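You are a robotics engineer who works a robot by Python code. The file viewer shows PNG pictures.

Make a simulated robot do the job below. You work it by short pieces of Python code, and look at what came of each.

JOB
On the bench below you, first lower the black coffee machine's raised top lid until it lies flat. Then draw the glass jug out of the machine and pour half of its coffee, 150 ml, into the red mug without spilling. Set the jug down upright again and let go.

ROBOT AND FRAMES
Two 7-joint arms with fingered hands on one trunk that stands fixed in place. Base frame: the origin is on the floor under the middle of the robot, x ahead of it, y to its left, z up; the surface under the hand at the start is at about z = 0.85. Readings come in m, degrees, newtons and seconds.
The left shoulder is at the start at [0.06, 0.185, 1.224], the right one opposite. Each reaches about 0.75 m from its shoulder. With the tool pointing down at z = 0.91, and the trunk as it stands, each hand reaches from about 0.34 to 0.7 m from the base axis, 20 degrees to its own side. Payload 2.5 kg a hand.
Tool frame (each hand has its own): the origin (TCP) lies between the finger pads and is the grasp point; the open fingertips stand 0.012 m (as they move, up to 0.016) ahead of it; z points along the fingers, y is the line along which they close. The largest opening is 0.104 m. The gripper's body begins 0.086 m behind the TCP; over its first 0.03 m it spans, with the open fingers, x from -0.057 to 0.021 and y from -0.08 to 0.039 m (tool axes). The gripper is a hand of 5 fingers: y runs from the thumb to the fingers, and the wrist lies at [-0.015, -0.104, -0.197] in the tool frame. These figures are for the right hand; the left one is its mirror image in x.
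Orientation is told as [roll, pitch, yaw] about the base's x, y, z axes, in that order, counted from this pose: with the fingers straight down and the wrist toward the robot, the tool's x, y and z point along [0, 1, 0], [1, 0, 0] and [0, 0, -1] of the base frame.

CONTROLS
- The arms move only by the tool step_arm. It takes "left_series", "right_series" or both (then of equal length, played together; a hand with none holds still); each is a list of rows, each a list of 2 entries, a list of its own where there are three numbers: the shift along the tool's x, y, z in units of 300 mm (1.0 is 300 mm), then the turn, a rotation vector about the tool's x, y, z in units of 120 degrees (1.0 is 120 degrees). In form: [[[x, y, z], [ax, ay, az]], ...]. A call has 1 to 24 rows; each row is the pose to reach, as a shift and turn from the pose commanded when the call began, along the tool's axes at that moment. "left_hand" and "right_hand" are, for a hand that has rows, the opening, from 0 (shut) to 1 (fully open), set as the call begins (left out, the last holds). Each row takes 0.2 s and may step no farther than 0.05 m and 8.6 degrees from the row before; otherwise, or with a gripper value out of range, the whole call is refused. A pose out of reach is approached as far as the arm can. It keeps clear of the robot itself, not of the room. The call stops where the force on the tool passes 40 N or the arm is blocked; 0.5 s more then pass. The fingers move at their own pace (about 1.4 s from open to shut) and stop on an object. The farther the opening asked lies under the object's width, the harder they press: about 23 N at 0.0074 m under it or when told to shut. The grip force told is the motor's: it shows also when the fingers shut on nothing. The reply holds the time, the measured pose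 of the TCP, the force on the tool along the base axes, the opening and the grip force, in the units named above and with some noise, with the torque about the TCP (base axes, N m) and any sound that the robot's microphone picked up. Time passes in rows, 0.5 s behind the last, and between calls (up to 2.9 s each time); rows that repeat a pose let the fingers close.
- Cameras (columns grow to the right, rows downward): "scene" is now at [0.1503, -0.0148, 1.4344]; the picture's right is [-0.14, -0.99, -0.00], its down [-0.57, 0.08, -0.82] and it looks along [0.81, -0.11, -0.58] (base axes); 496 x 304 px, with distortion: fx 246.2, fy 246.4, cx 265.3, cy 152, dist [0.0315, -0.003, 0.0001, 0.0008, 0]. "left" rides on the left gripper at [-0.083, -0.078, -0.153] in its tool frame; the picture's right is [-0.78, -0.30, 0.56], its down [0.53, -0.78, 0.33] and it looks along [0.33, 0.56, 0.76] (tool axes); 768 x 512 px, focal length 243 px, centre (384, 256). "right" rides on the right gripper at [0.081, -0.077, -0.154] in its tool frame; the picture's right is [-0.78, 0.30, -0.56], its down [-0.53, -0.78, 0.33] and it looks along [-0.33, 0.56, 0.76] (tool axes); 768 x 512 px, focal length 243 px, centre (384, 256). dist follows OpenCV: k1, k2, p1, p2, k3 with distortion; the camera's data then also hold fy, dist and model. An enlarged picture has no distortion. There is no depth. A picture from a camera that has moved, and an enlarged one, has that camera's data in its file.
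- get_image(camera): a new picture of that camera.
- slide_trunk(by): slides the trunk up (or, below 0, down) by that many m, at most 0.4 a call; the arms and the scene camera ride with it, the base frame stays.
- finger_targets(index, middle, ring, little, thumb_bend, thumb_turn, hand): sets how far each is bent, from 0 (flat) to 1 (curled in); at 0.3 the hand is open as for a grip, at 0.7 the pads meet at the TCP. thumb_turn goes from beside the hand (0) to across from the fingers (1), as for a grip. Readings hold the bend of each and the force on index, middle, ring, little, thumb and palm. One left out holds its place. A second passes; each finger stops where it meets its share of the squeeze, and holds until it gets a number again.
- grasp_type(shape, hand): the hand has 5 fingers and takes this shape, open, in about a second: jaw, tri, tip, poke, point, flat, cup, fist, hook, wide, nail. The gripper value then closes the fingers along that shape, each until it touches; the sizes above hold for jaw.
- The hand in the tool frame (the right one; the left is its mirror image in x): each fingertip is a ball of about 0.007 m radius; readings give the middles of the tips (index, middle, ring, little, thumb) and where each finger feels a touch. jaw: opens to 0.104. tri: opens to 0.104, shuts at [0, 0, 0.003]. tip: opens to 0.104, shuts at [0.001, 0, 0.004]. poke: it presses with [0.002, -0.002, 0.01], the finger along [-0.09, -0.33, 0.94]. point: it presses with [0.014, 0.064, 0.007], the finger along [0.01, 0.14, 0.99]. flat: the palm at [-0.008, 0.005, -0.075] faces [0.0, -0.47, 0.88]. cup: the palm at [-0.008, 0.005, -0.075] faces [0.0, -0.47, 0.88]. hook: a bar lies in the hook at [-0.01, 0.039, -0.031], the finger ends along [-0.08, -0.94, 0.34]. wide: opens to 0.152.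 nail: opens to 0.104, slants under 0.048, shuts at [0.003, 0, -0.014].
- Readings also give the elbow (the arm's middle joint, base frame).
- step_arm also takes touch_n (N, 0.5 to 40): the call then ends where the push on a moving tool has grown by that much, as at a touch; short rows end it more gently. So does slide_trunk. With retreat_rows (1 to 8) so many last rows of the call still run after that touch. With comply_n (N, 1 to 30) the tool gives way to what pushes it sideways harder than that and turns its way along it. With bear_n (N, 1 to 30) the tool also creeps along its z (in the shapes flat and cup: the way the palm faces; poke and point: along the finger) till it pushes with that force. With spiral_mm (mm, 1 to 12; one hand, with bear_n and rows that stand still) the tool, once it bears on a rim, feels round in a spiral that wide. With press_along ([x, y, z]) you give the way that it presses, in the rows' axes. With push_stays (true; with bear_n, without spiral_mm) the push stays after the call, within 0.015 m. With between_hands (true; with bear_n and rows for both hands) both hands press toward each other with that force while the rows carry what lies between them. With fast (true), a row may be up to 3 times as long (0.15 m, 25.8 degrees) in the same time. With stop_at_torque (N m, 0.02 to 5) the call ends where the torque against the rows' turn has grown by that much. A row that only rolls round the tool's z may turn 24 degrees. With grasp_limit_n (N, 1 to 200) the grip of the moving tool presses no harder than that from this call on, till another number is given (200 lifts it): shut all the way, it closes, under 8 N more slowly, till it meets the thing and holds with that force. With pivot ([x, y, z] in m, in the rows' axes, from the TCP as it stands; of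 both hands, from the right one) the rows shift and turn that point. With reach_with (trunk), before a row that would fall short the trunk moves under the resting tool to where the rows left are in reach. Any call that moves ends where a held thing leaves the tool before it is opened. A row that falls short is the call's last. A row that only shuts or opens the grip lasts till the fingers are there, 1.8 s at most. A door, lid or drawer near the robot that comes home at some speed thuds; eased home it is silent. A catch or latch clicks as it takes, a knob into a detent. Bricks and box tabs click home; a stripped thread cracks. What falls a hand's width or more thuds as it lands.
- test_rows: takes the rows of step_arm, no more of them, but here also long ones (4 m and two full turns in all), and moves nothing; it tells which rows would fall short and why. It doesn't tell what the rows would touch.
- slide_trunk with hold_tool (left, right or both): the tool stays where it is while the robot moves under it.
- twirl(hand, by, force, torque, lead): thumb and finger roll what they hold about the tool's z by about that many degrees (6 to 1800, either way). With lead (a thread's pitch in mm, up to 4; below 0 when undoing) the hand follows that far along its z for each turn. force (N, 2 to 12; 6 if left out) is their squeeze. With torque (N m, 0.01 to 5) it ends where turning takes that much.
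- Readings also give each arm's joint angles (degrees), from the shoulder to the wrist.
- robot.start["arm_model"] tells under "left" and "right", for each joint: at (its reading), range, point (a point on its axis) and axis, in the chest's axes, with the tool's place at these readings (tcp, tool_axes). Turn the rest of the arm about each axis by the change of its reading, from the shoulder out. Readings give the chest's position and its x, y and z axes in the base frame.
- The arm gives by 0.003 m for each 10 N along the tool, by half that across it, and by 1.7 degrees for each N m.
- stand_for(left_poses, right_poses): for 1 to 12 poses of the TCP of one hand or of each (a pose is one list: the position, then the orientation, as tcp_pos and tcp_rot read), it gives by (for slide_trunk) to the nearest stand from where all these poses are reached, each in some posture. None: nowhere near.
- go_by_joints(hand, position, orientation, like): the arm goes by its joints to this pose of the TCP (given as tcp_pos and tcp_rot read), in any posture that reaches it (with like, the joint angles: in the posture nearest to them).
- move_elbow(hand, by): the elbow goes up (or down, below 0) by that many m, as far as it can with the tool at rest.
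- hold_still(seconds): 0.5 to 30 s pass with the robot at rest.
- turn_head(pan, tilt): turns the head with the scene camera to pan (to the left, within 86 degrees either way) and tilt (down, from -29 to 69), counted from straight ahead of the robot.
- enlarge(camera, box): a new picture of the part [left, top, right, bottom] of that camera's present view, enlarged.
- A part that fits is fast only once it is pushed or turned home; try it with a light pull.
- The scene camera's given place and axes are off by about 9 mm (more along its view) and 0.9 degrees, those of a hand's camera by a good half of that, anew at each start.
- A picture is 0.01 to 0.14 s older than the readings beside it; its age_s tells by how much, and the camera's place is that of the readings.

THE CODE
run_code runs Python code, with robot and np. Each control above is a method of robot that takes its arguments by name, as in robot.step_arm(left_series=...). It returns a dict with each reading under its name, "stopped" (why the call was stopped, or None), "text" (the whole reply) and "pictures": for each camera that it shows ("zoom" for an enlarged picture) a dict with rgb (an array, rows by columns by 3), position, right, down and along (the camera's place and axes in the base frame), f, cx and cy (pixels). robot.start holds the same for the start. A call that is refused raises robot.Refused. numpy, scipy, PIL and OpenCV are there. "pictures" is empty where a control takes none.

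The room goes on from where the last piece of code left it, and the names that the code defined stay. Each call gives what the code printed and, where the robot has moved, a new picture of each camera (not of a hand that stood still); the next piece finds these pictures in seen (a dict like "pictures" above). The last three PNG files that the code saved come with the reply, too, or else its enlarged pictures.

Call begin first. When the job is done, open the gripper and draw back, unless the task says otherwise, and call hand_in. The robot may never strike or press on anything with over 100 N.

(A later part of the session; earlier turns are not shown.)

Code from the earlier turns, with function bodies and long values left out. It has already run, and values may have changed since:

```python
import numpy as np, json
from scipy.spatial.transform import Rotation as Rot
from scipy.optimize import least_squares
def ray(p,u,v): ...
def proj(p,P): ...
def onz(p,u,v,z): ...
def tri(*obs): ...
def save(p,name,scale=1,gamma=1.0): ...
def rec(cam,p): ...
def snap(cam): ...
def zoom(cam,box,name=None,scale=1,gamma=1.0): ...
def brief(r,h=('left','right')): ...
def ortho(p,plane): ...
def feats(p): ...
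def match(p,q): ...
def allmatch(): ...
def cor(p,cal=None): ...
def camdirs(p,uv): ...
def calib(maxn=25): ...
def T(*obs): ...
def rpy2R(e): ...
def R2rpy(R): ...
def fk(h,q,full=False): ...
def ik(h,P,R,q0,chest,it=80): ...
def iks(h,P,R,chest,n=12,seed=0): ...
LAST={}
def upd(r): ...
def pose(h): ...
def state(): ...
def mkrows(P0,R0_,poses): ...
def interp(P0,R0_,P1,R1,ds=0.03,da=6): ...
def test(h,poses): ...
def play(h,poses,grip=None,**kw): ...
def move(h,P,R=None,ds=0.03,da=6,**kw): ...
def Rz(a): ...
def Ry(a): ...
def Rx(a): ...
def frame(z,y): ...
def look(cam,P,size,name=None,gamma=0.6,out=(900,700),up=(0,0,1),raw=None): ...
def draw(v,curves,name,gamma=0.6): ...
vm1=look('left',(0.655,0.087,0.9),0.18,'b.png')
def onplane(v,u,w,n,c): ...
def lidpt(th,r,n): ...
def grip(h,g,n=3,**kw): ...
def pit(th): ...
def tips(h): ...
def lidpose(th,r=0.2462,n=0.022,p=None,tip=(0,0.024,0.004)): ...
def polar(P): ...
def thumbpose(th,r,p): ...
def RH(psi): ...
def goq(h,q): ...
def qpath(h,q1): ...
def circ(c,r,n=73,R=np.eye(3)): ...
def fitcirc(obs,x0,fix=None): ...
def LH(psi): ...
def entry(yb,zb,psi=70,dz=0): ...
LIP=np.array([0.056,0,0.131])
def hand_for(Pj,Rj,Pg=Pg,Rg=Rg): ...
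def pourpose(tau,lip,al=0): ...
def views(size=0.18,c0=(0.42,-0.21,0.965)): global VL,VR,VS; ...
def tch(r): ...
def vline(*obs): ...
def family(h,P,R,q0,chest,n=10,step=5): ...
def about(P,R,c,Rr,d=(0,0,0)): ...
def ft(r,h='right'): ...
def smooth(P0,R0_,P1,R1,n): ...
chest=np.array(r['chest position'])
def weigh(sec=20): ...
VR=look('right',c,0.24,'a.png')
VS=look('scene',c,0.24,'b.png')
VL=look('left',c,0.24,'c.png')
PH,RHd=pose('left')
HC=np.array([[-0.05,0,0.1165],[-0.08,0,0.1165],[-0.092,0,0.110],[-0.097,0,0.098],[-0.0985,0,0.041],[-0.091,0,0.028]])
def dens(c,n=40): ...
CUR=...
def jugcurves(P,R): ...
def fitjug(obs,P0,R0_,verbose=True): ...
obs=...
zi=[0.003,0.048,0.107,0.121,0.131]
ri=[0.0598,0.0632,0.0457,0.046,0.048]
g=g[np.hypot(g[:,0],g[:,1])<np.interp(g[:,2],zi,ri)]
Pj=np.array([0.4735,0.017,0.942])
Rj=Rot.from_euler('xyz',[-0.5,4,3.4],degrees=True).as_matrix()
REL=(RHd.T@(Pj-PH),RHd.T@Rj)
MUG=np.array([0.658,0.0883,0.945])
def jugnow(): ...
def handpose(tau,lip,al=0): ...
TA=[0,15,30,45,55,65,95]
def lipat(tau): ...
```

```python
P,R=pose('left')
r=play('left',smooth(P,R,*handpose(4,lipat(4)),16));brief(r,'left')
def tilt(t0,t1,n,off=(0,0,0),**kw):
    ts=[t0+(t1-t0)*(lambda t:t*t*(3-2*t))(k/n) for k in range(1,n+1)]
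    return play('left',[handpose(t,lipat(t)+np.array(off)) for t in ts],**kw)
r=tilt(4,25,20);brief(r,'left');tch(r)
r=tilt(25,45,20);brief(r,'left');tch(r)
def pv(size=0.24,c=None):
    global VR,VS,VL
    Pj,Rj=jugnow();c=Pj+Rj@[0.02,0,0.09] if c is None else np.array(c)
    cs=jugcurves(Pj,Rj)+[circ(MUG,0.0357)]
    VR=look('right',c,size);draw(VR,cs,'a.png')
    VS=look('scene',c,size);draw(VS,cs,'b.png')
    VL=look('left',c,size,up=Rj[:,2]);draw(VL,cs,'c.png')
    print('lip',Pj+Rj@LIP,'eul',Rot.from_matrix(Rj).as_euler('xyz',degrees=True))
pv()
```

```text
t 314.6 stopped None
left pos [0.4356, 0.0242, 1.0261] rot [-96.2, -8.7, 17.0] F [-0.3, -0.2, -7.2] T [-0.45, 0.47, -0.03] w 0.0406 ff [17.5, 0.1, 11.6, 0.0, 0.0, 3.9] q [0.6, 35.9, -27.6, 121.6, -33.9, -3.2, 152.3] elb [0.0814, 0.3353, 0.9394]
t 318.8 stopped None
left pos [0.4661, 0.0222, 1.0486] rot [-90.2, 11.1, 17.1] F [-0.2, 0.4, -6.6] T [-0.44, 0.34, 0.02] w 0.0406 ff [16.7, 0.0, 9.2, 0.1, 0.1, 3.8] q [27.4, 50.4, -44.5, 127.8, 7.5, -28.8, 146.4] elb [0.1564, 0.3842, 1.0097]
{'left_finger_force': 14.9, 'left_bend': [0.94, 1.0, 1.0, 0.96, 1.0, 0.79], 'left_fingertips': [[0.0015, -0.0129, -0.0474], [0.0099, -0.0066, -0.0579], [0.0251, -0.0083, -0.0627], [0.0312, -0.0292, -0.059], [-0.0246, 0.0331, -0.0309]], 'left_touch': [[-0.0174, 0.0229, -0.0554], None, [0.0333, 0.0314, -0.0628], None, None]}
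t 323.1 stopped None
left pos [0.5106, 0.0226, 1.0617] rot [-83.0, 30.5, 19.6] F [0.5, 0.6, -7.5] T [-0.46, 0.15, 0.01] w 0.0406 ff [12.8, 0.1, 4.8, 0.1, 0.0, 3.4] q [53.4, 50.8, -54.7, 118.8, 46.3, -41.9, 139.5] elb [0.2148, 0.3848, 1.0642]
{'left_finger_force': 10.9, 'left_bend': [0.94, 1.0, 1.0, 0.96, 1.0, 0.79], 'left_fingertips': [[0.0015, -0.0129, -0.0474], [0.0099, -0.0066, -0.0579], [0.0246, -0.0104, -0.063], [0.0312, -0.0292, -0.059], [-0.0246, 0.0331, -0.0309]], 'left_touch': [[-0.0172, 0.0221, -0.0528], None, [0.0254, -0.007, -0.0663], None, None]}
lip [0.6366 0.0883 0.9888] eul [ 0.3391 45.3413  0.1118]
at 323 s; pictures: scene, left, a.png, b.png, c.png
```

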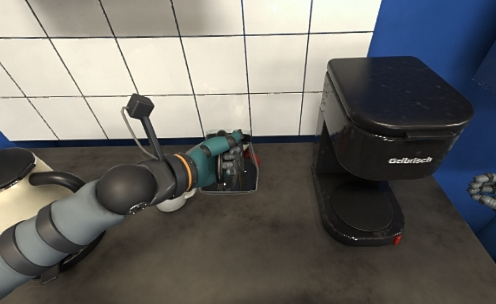

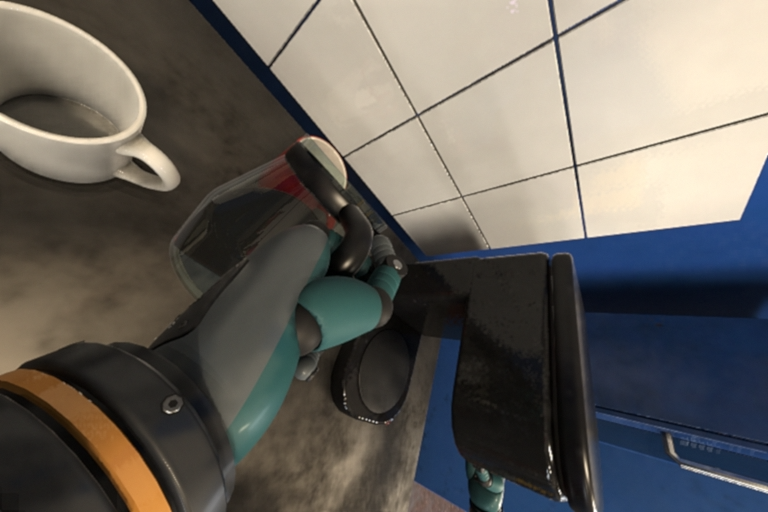

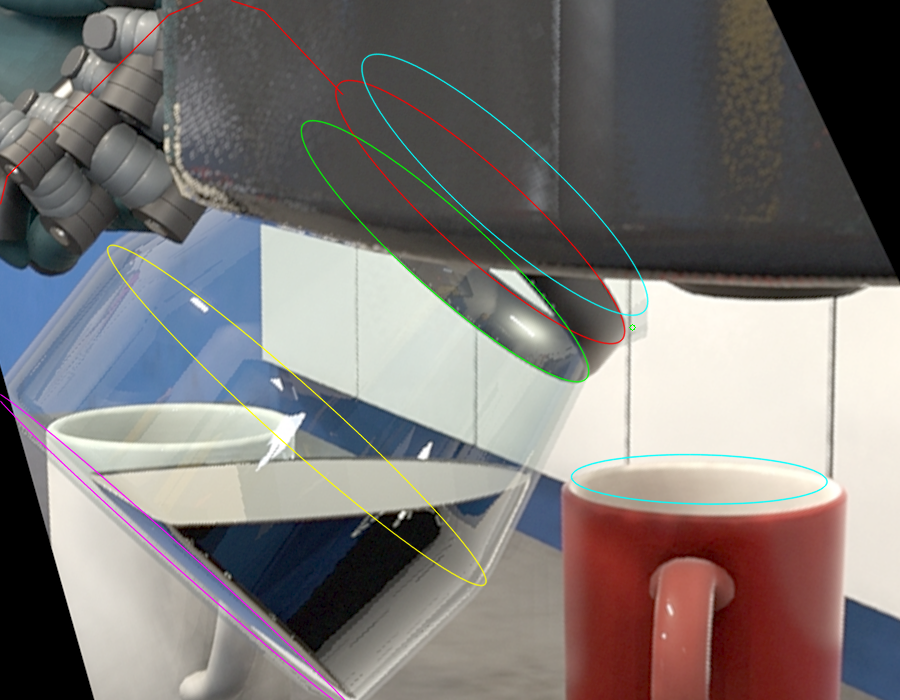

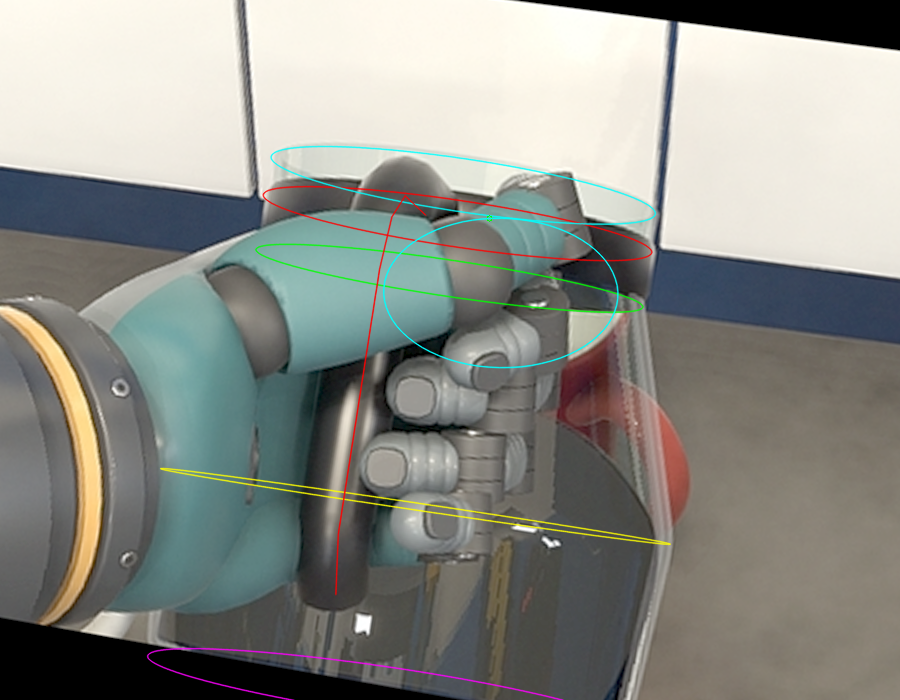

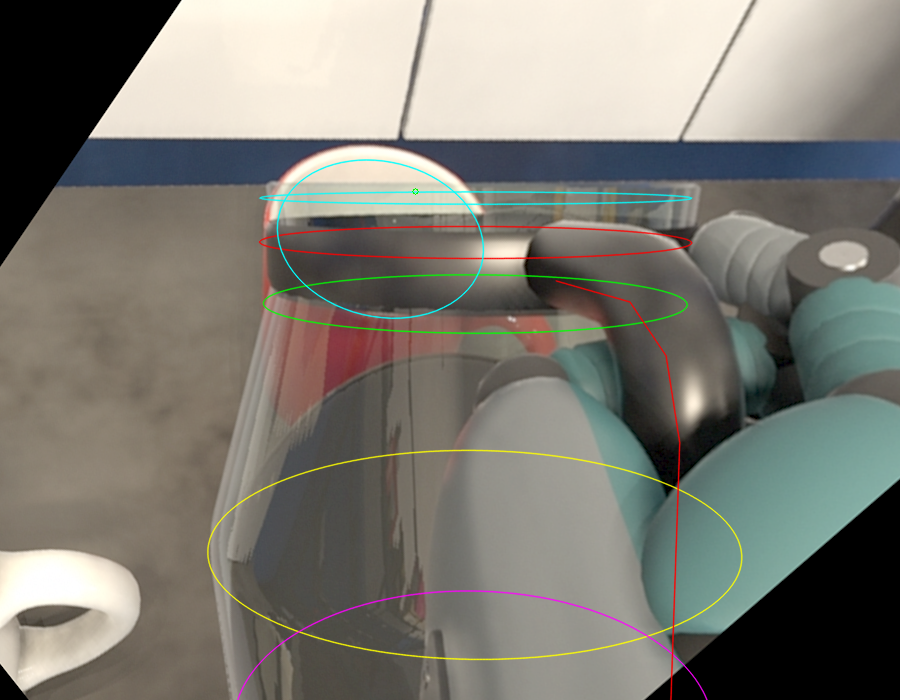

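```python
P,R=pose('right');r=move('right',P+[0.0,0,-0.06],R,ds=0.012);brief(r,'right')
r=tilt(45,54,16);brief(r,'left');tch(r)
r=tilt(54,60,14);brief(r,'left');tch(r)
W=weigh(10)
pv(0.2)
```

```text
t 324.8 stopped None
right pos [0.4509, -0.3888, 0.9357] rot [90.0, 0.1, -20.0] F [-0.3, -0.3, -0.3] T [-0.02, 0.02, -0.02] w 0.0299 ff [0.0, 0.0, 0.1, 0.1, 0.0, 0.0] q [2.6, 45.1, 18.3, 56.6, 135.7, -69.0, -10.3] elb [0.0874, -0.3783, 0.9806]
t 328.1 stopped None
left pos [0.5305, 0.0208, 1.0692] rot [-79.8, 38.3, 21.5] F [0.8, -0.3, -6.0] T [-0.43, 0.12, -0.01] w 0.0406 ff [11.2, 0.1, 3.8, 0.1, 0.1, 3.3] q [61.5, 47.5, -56.5, 111.4, 59.5, -47.9, 136.0] elb [0.2354, 0.3757, 1.0805]
{'left_finger_force': 9.7, 'left_bend': [0.94, 1.0, 1.0, 0.96, 1.0, 0.79], 'left_fingertips': [[0.0015, -0.0129, -0.0474], [0.0099, -0.0066, -0.0579], [0.0246, -0.0104, -0.063], [0.0312, -0.0292, -0.059], [-0.0246, 0.0331, -0.0309]], 'left_touch': [[-0.0169, 0.021, -0.0518], None, [0.0258, -0.0061, -0.0659], None, None]}
t 331.0 stopped None
left pos [0.54, 0.0241, 1.0753] rot [-76.3, 44.3, 23.8] F [-0.7, -0.5, -6.8] T [-0.47, 0.02, 0.01] w 0.0404 ff [10.4, 0.0, 3.5, 0.4, 0.0, 3.5] q [65.7, 45.2, -56.1, 105.8, 68.7, -53.6, 132.8] elb [0.2493, 0.3641, 1.0911]
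{'left_finger_force': 9.0, 'left_bend': [0.94, 1.0, 1.0, 0.96, 1.0, 0.79], 'left_fingertips': [[0.0015, -0.0129, -0.0474], [0.0099, -0.0066, -0.0579], [0.0246, -0.0104, -0.063], [0.0312, -0.0292, -0.059], [-0.0246, 0.0331, -0.0309]], 'left_touch': [[-0.0175, 0.0214, -0.0506], None, [0.0261, -0.0058, -0.0664], [0.0481, 0.0063, -0.071], None]}
mean F [0.05, -0.16, -6.77] T [-0.48, 0.09, 0.01] right [0.11, 0.02, 0.01]
lip [0.6432 0.0898 0.9725] eul [ 0.1449 60.1186  0.0539]
at 341 s; pictures: scene, right, left, a.png, b.png, c.png
```

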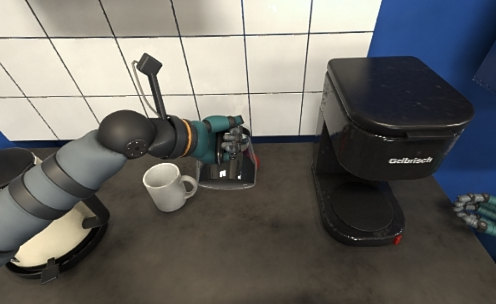

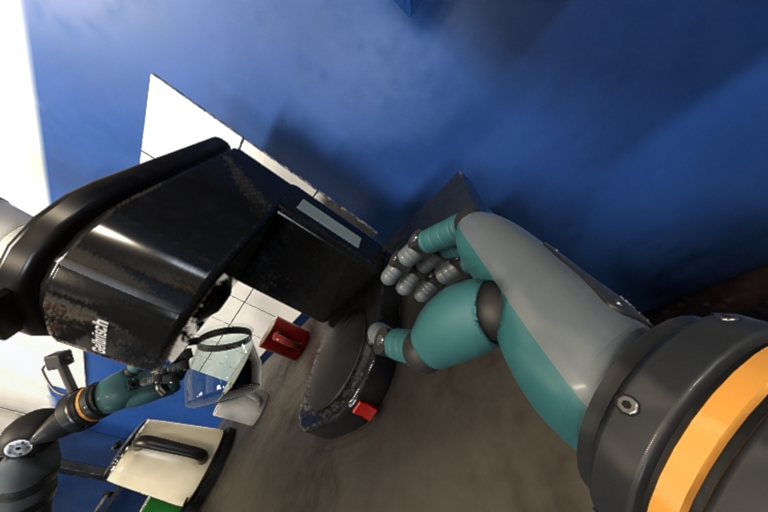

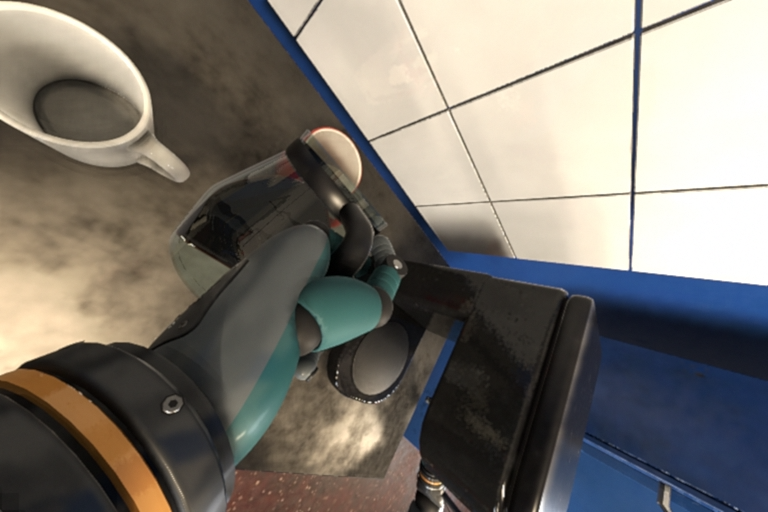

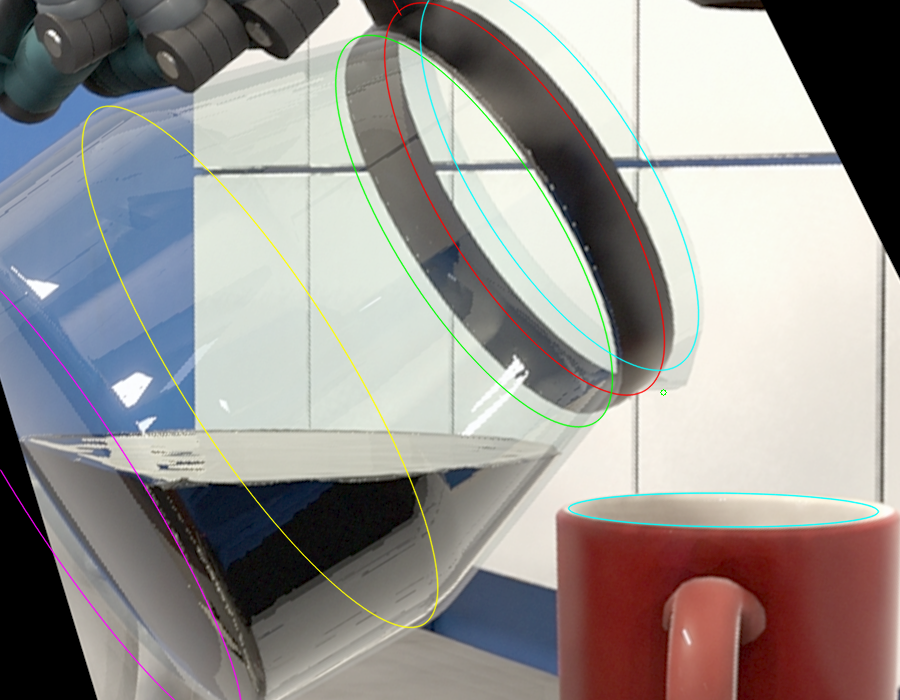

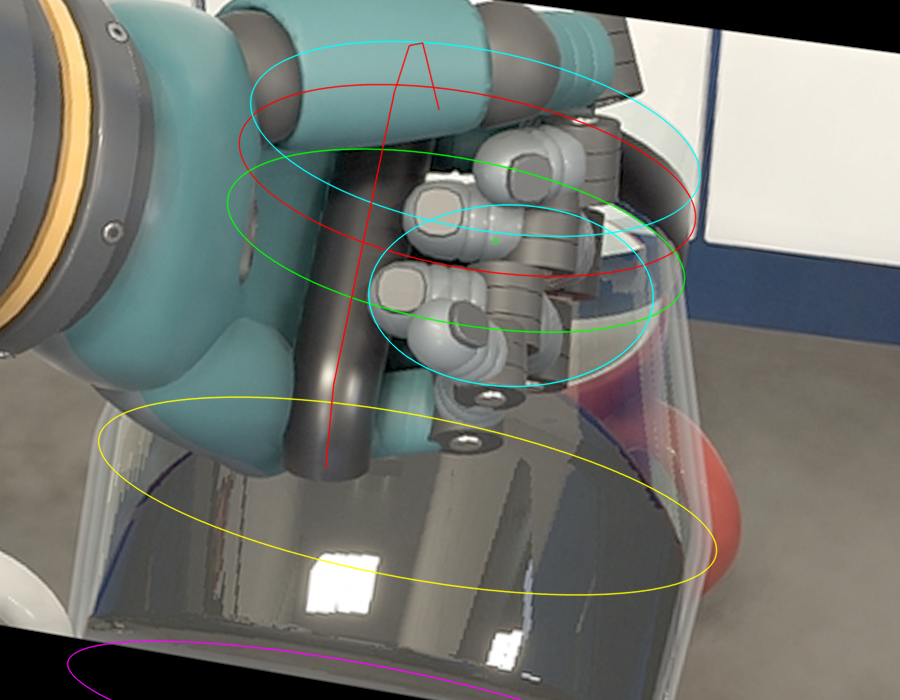

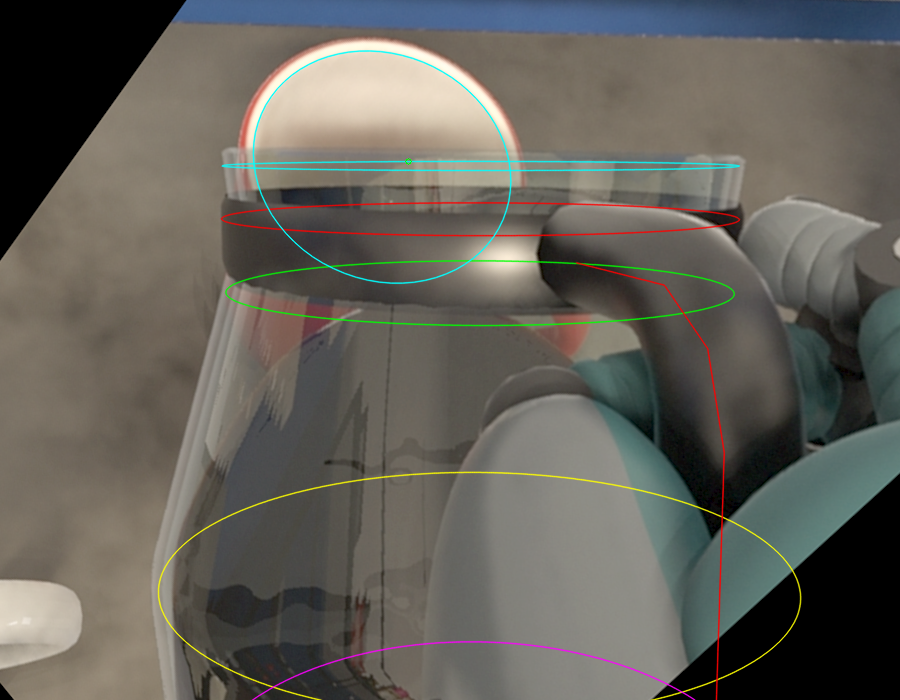

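```python
OFF=np.array([-0.001,0,-0.002])
r=tilt(60,66,16,OFF);brief(r,'left');tch(r)
Wb=[weigh(30) for k in range(2)]
def pv2(size=0.14):
    global VR,VL
    Pj,Rj=jugnow();c=MUG+[-0.012,0,0.012]
    cs=[[Pj+Rj@LIP],circ(MUG,0.0357)]
    VR=look('right',c,size);draw(VR,cs,'a.png')
    VL=look('left',MUG+[0,0,-0.02],size,up=(1,0,0));draw(VL,cs,'c.png')
    print('lip',Pj+Rj@LIP,'tau',np.degrees(np.arccos(Rj[2,2])))
pv2()
```

```text
t 344.9 stopped None
left pos [0.5541, 0.0225, 1.0788] rot [-72.5, 50.0, 26.8] F [-0.2, -0.1, -7.6] T [-0.47, -0.03, 0.01] w 0.0404 ff [9.7, 0.0, 2.1, 1.5, 0.0, 2.4] q [69.3, 41.3, -56.0, 98.3, 75.0, -59.2, 130.7] elb [0.2639, 0.349, 1.0998]
{'left_finger_force': 7.9, 'left_bend': [0.94, 1.0, 1.0, 0.97, 1.0, 0.79], 'left_fingertips': [[0.0015, -0.0129, -0.0474], [0.0099, -0.0066, -0.0579], [0.0248, -0.0084, -0.0626], [0.0327, -0.0283, -0.0603], [-0.0246, 0.0331, -0.0309]], 'left_touch': [[-0.0173, 0.0212, -0.0496], None, [0.0259, -0.0058, -0.0653], [0.0481, 0.0065, -0.0705], None]}
mean F [0.04, 0.0, -6.75] T [-0.44, -0.02, -0.02] right [-0.03, 0.0, -0.04]
mean F [-0.02, -0.03, -6.66] T [-0.47, 0.02, 0.0] right [0.0, 0.02, -0.02]
lip [0.6451 0.0885 0.9652] tau 66.34555670417016
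at 405 s; pictures: scene, left, a.png, c.png
```

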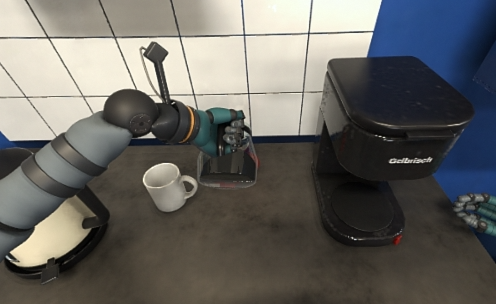

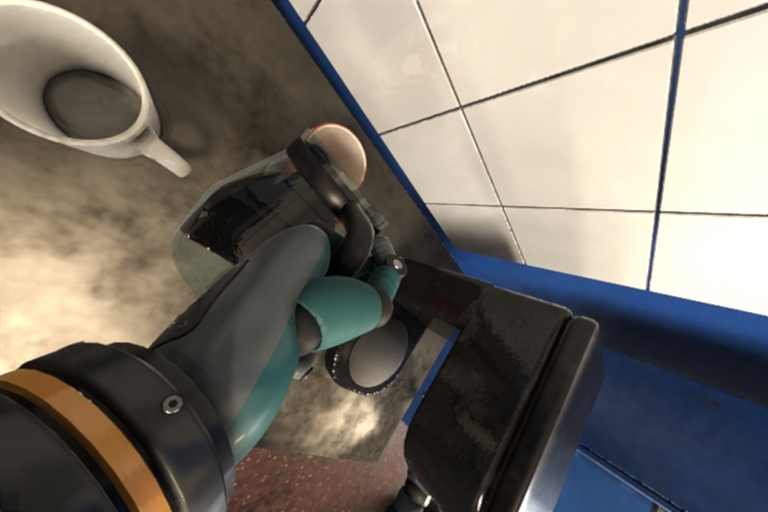

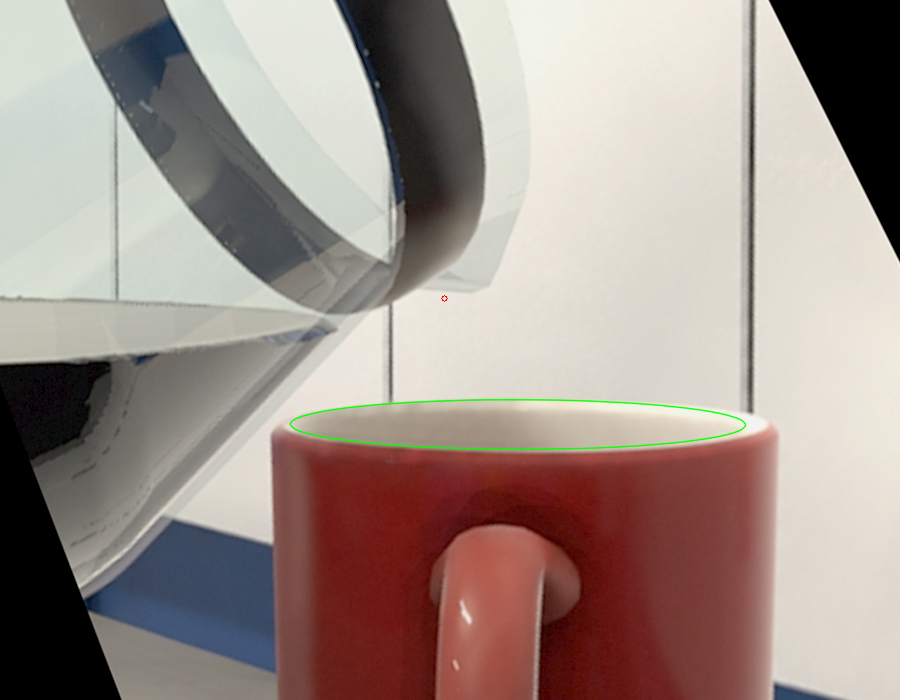

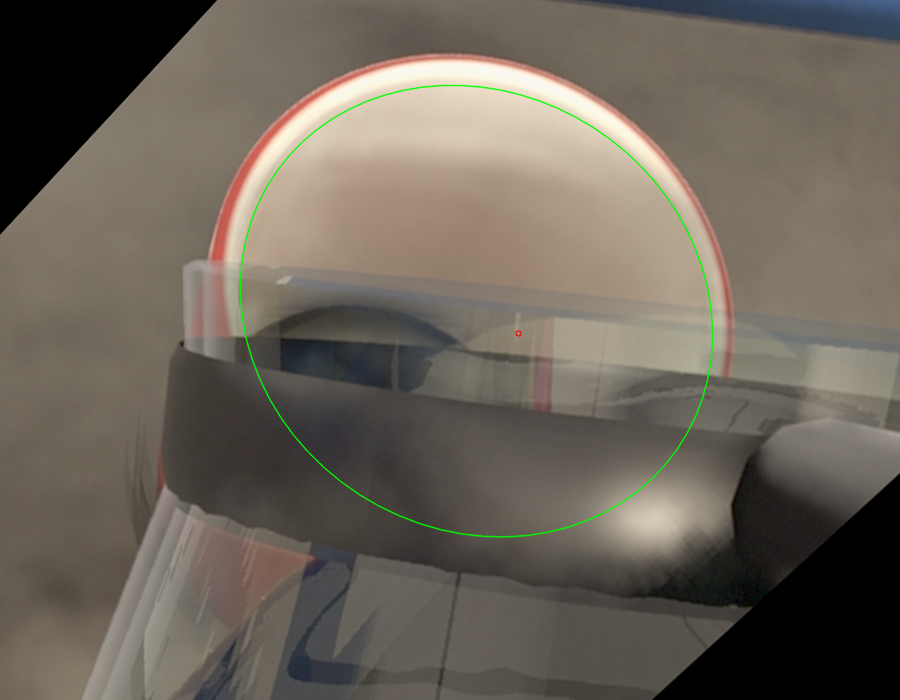

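```python
OFF=np.array([-0.001,0,-0.003])
r=tilt(66,73,22,OFF);brief(r,'left');tch(r)
pv2()
W=weigh(8);print('poured',(6.70+W[2])/9.81*1000)
```

```text
t 410.2 stopped None
left pos [0.5675, 0.0213, 1.0863] rot [-67.2, 55.6, 30.8] F [0.1, 1.2, -6.7] T [-0.43, -0.05, 0.01] w 0.0404 ff [9.2, 0.1, 1.9, 2.5, 0.0, 2.3] q [73.8, 36.9, -55.4, 89.0, 81.5, -66.2, 127.8] elb [0.2784, 0.334, 1.1106]
{'left_finger_force': 8.4, 'left_bend': [0.94, 1.0, 1.0, 0.97, 1.0, 0.79], 'left_fingertips': [[0.0015, -0.0129, -0.0474], [0.0099, -0.0066, -0.0579], [0.0248, -0.0084, -0.0626], [0.0327, -0.0283, -0.0603], [-0.0246, 0.0331, -0.0309]], 'left_touch': [[-0.0178, 0.0206, -0.0487], None, [0.0255, -0.0049, -0.0651], [0.0479, 0.0065, -0.0703], None]}
lip [0.6455 0.0871 0.9634] tau 72.82101328694282
mean F [-0.06, 0.08, -6.66] T [-0.47, -0.07, 0.0] right [0.01, 0.07, -0.07]
poured 4.077471967380228
at 423 s; pictures: scene, left, a.png, c.png
```

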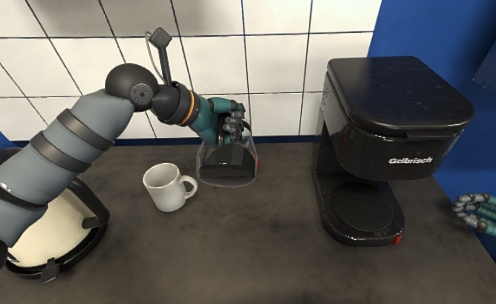

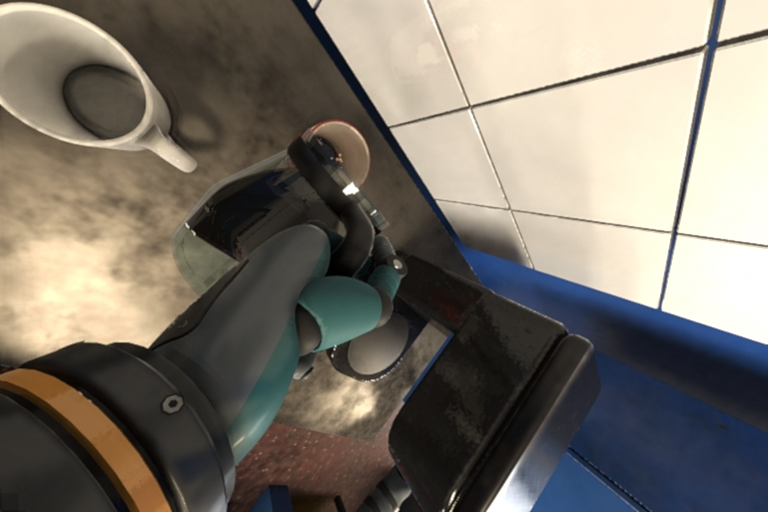

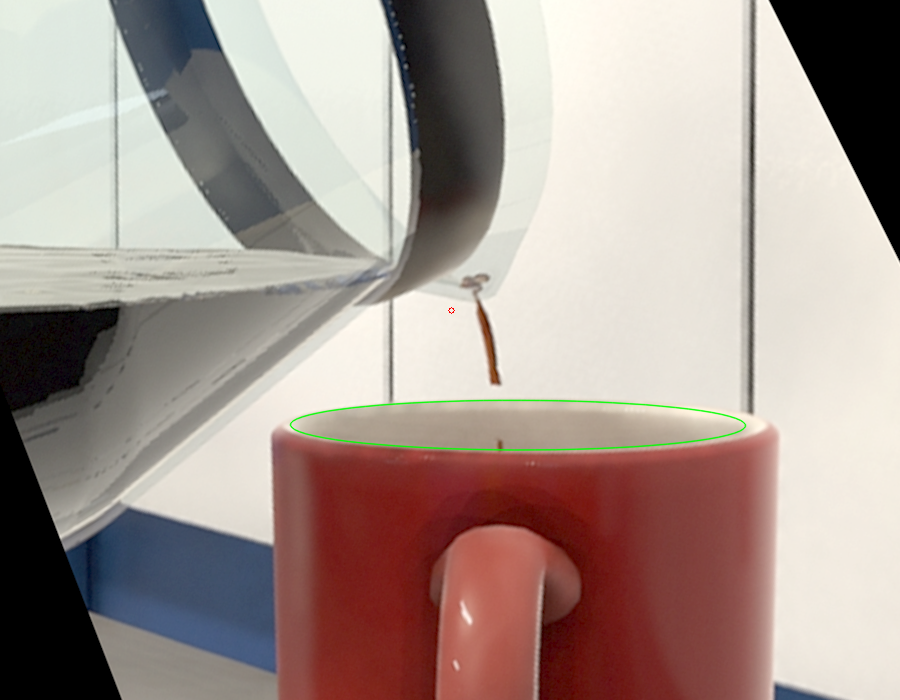

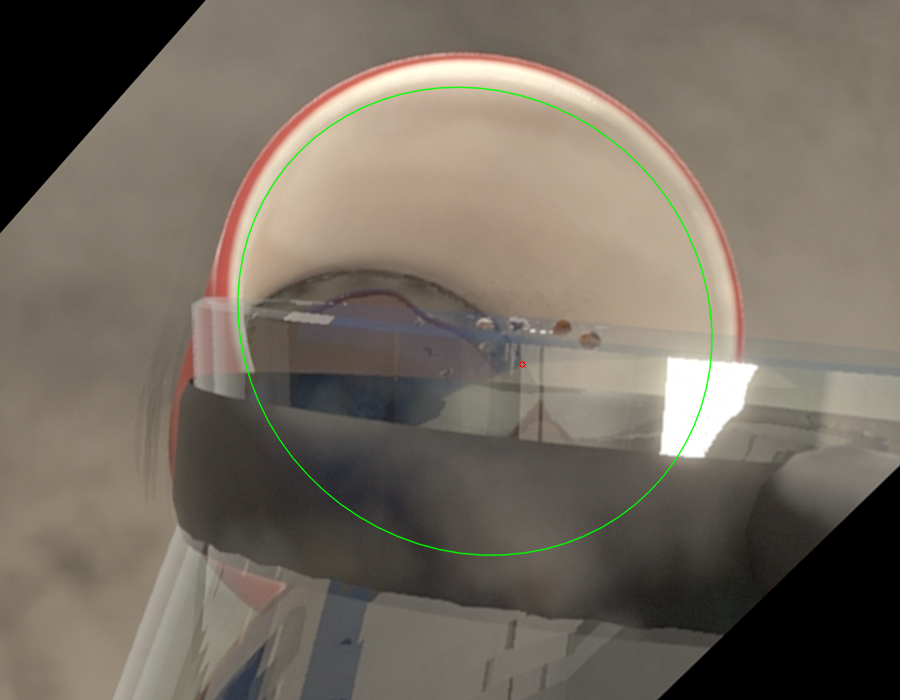

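```python
OFF=np.array([-0.003,0,-0.003])
r=tilt(73,78,20,OFF);brief(r,'left');tch(r)
pv2()
for k in range(3):
    W=weigh(8);print('poured',(6.70+W[2])/9.81*1000)
```

```text
t 428.7 stopped None
left pos [0.5766, 0.0228, 1.0914] rot [-62.4, 59.9, 34.8] F [0.1, 0.9, -6.5] T [-0.4, -0.09, -0.01] w 0.0404 ff [8.6, 0.0, 1.2, 3.0, 0.1, 2.0] q [78.1, 33.9, -56.6, 81.0, 86.5, -70.4, 125.8] elb [0.2898, 0.3222, 1.1219]
{'left_finger_force': 7.6, 'left_bend': [0.94, 1.0, 1.0, 0.97, 1.0, 0.79], 'left_fingertips': [[0.0015, -0.0129, -0.0474], [0.0099, -0.0066, -0.0579], [0.0249, -0.0094, -0.0621], [0.0327, -0.0283, -0.0603], [-0.0246, 0.0331, -0.0309]], 'left_touch': [[-0.0162, 0.0213, -0.0496], None, [0.0256, -0.0048, -0.0651], [0.0477, 0.007, -0.07], None]}
lip [0.6436 0.0881 0.962 ] tau 77.8197068304651
mean F [0.0, 0.0, -6.0] T [-0.42, -0.1, 0.0] right [0.13, 0.04, -0.07]
poured 71.35575942915393
mean F [0.05, -0.02, -5.86] T [-0.42, -0.08, -0.04] right [0.03, -0.06, -0.02]
poured 85.6269113149847
mean F [-0.04, -0.05, -5.95] T [-0.41, -0.07, -0.01] right [-0.04, 0.04, 0.03]
poured 76.4525993883792
at 458 s; pictures: scene, left, a.png, c.png
```

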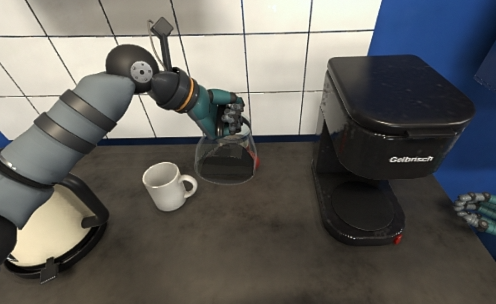

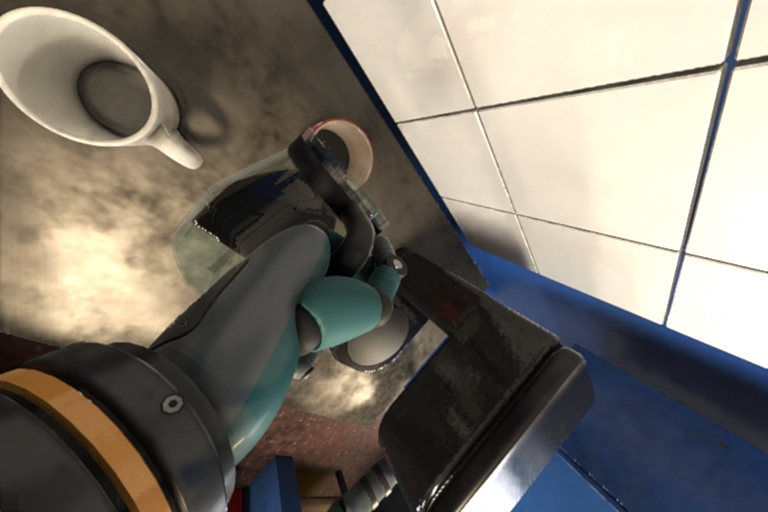

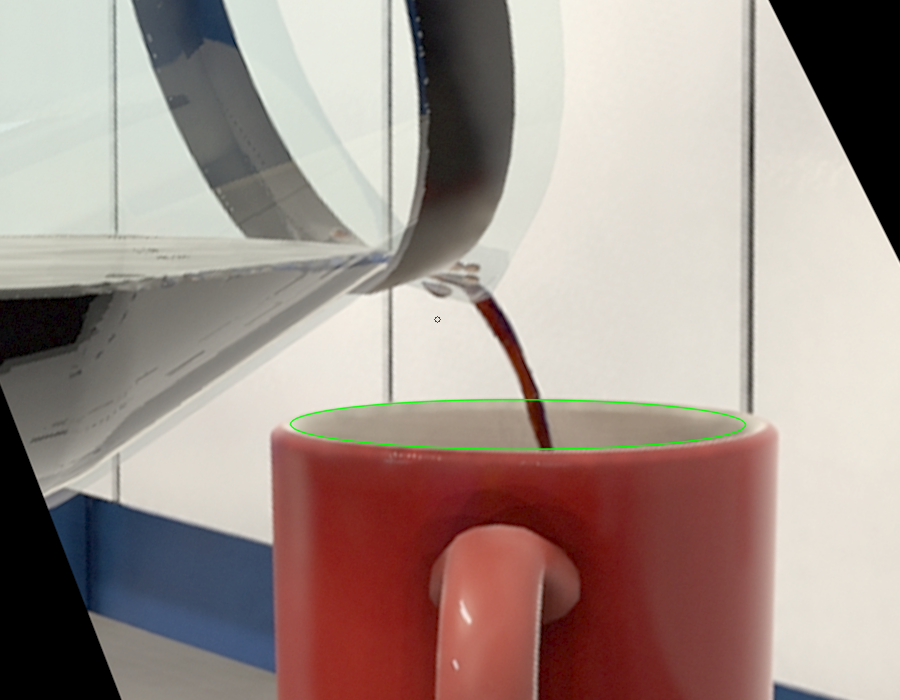

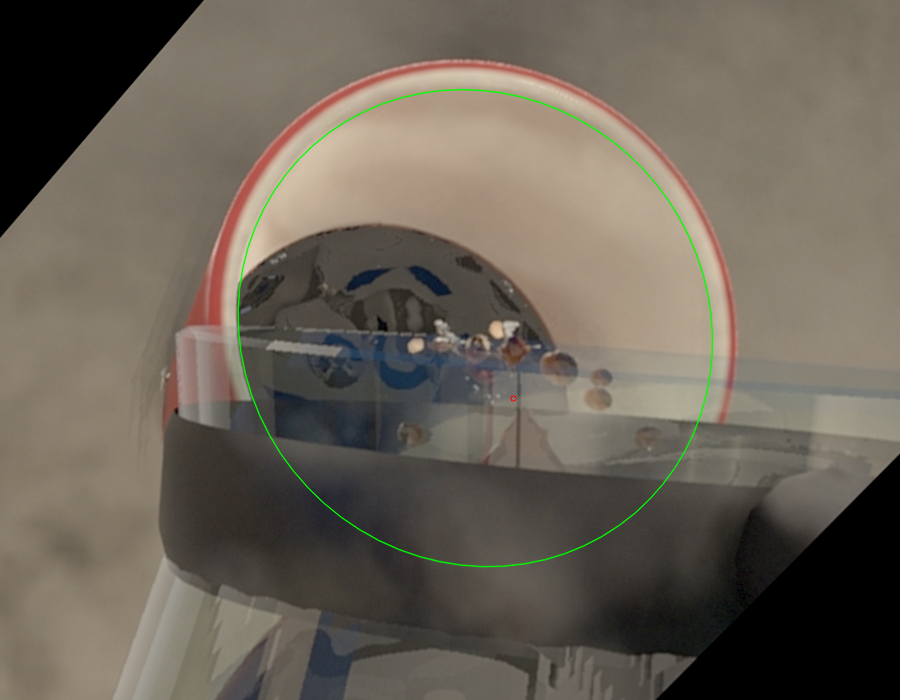

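```python
OFF=np.array([-0.005,0,-0.003])
r=tilt(78,81.5,18,OFF);brief(r,'left');tch(r)
upd(robot.hold_still(seconds=8))
for k in range(2):
    W=weigh(25);print('poured',(6.70+W[2])/9.81*1000)
pv2()
```

```text
t 461.4 stopped None
left pos [0.5835, 0.0234, 1.096] rot [-57.8, 63.1, 38.8] F [-0.5, -0.2, -6.3] T [-0.38, -0.09, -0.01] w 0.0404 ff [8.0, 0.0, 1.6, 3.8, 0.0, 1.8] q [80.1, 31.3, -56.4, 75.3, 88.9, -74.2, 124.6] elb [0.2972, 0.3122, 1.1289]
{'left_finger_force': 7.8, 'left_bend': [0.94, 1.0, 1.0, 0.97, 1.0, 0.79], 'left_fingertips': [[0.0015, -0.0129, -0.0474], [0.0099, -0.0066, -0.0579], [0.0253, -0.0103, -0.0628], [0.0327, -0.0283, -0.0603], [-0.0246, 0.0331, -0.0309]], 'left_touch': [[-0.0183, 0.0215, -0.0478], None, [0.026, -0.0059, -0.0655], [0.0485, 0.0082, -0.0701], None]}
mean F [-0.04, -0.01, -5.48] T [-0.37, -0.11, 0.0] right [0.01, 0.01, 0.01]
poured 124.36289500509682
mean F [-0.03, -0.05, -5.45] T [-0.37, -0.14, -0.03] right [-0.01, 0.02, 0.03]
poured 127.420998980632
lip [0.6422 0.0889 0.9625] tau 81.46118738447016
at 520 s; pictures: scene, left, a.png, c.png
```

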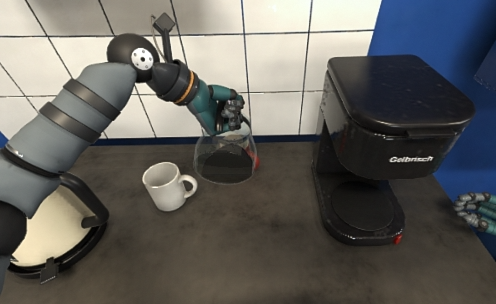

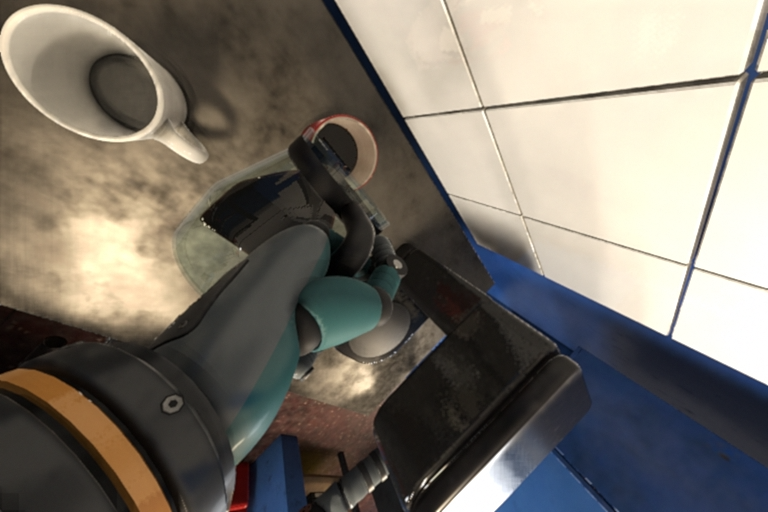

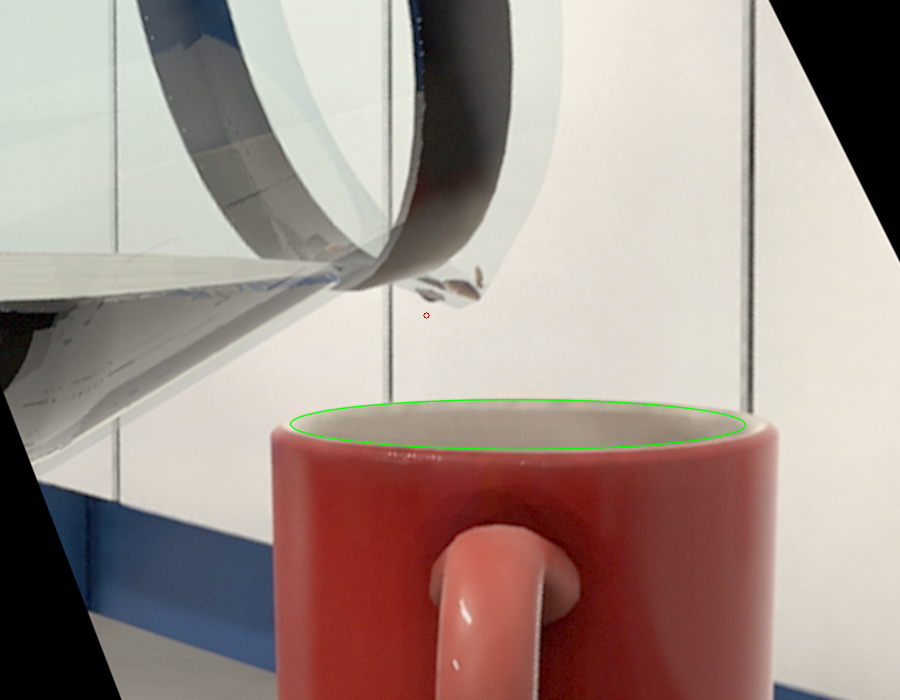

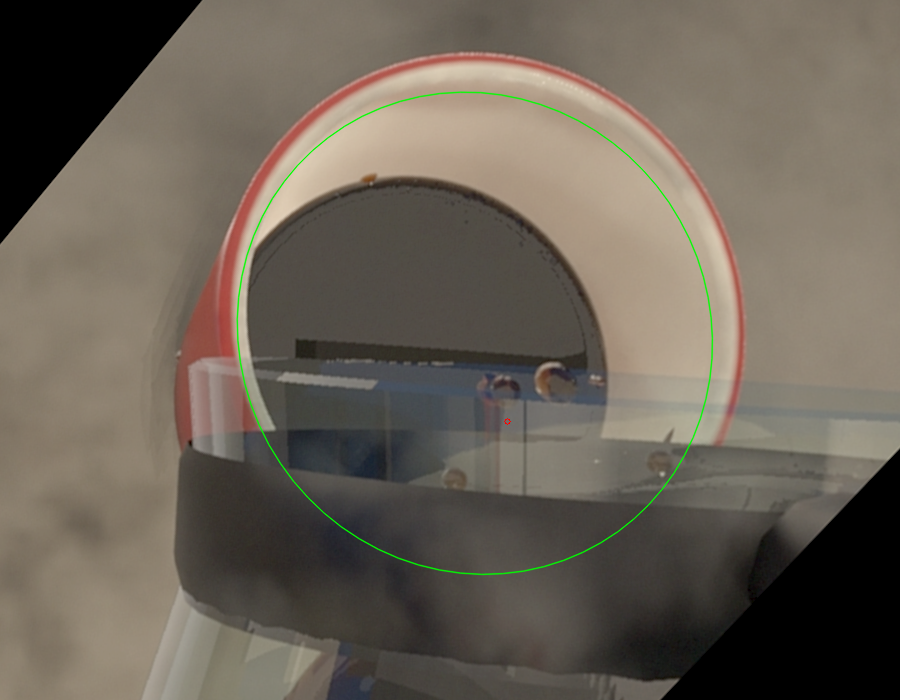

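```python
r=tilt(81.5,83.3,12,OFF);brief(r,'left')
upd(robot.hold_still(seconds=10))
for k in range(3):
    W=weigh(25);print('poured',(6.70+W[2])/9.81*1000)
pv2()
```

```text
t 522.7 stopped None
left pos [0.586, 0.0223, 1.0971] rot [-54.6, 64.3, 42.1] F [-1.0, 0.0, -5.4] T [-0.38, -0.14, 0.0] w 0.0404 ff [7.6, 0.0, 0.9, 3.9, 0.2, 1.4] q [81.3, 29.7, -56.6, 72.2, 89.5, -75.9, 124.7] elb [0.3029, 0.3048, 1.1363]
mean F [-0.04, 0.03, -5.26] T [-0.36, -0.13, 0.0] right [0.02, -0.04, -0.06]
poured 146.7889908256881
mean F [0.03, -0.02, -5.32] T [-0.35, -0.12, 0.01] right [-0.01, -0.01, -0.01]
poured 140.6727828746177
mean F [-0.02, 0.06, -5.26] T [-0.39, -0.14, 0.0] right [0.0, -0.03, -0.04]
poured 146.7889908256881
lip [0.6397 0.0887 0.9619] tau 83.37790573302317
at 608 s; pictures: scene, left, a.png, c.png
```

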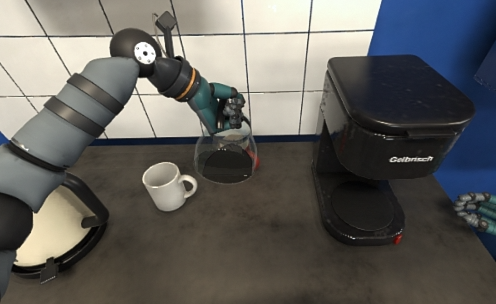

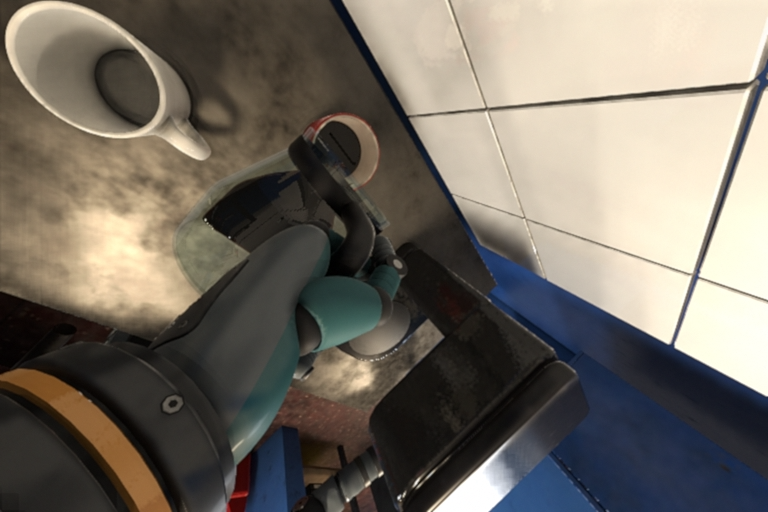

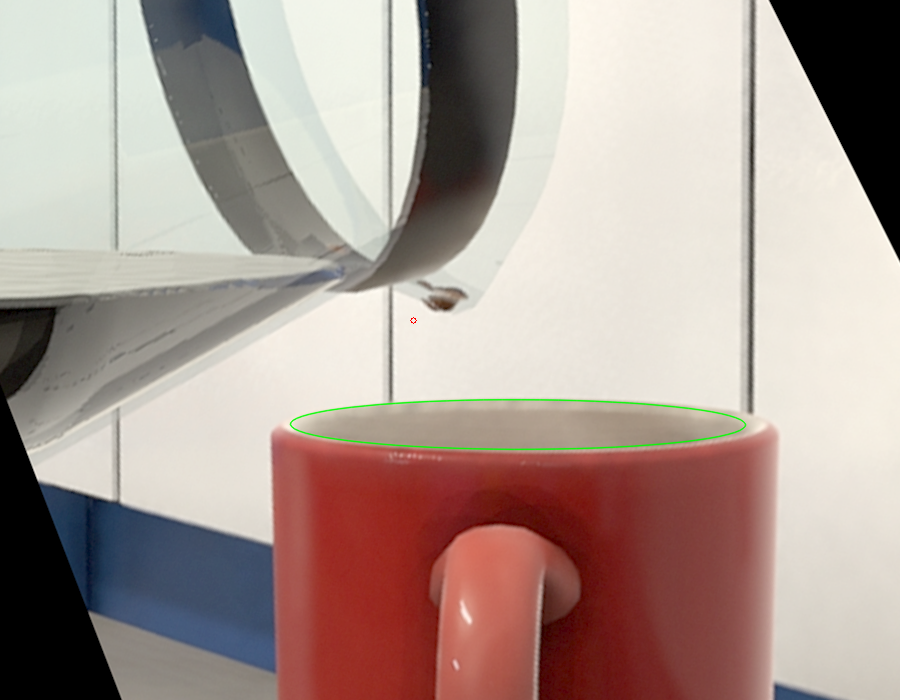

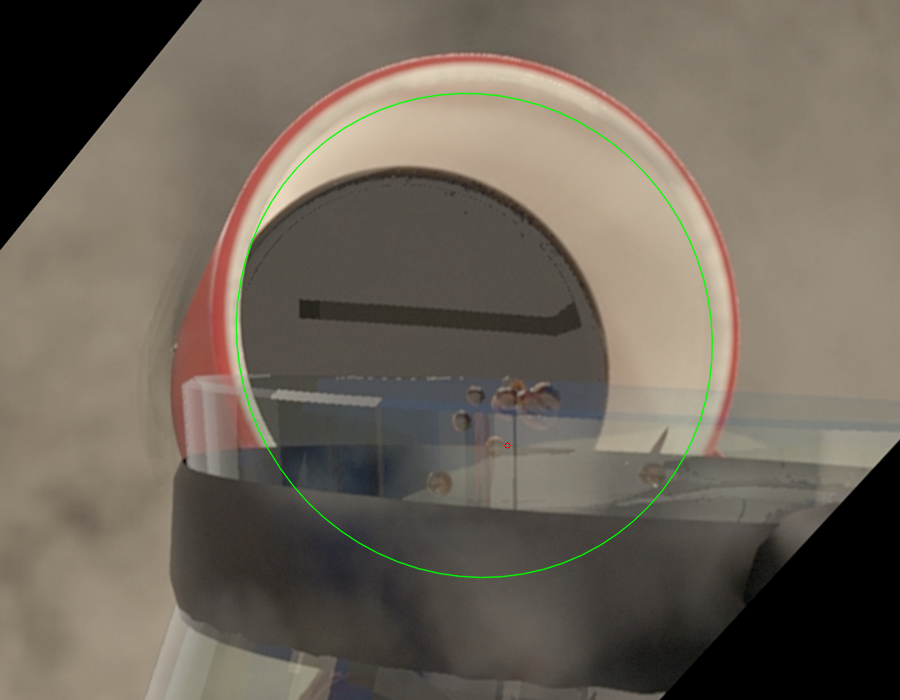

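```python
x,e=fitcirc([(VL,[(470,54),(739,310),(600,91),(300,119),(690,170),(232,225),(730,410)])],[0.660,0.088,0.944,0.04],fix={2:0.9435});print('outer',x,e)
x2,e=fitcirc([(VL,[(400,167),(300,195),(520,205),(590,295),(608,370)])],[x[0],x[1],0.89,0.035],fix={0:x[0],1:x[1]});print('liquid',x2,e)
for rr in (0.034,0.035,0.036):
    x2,e=fitcirc([(VL,[(400,167),(300,195),(520,205),(590,295),(608,370)])],[x[0],x[1],0.89,0.035],fix={0:x[0],1:x[1],3:rr});print(rr,x2,e)
print('mug base',fitcirc([(vm1,[(440,652),(330,636),(550,633),(270,590),(608,588)])],[0.658,0.088,0.852,0.039],fix={0:0.6585,1:0.0883}))
```

```text
outer [0.6605 0.087  0.9435 0.0396] 1.2251219618908216
liquid [0.6605 0.087  0.8888 0.0352] 1.607288163397064
0.034 [0.6605 0.087  0.8929 0.034 ] 4.736068116108731
0.035 [0.6605 0.087  0.8895 0.035 ] 1.5418400594888246
0.036 [0.6605 0.087  0.886  0.036 ] 2.787088541583798
mug base (array([0.6585, 0.0883, 0.8513, 0.0372]), np.float64(1.6169934894816849))
at 608 s; pictures: none, as the robot has not moved
```

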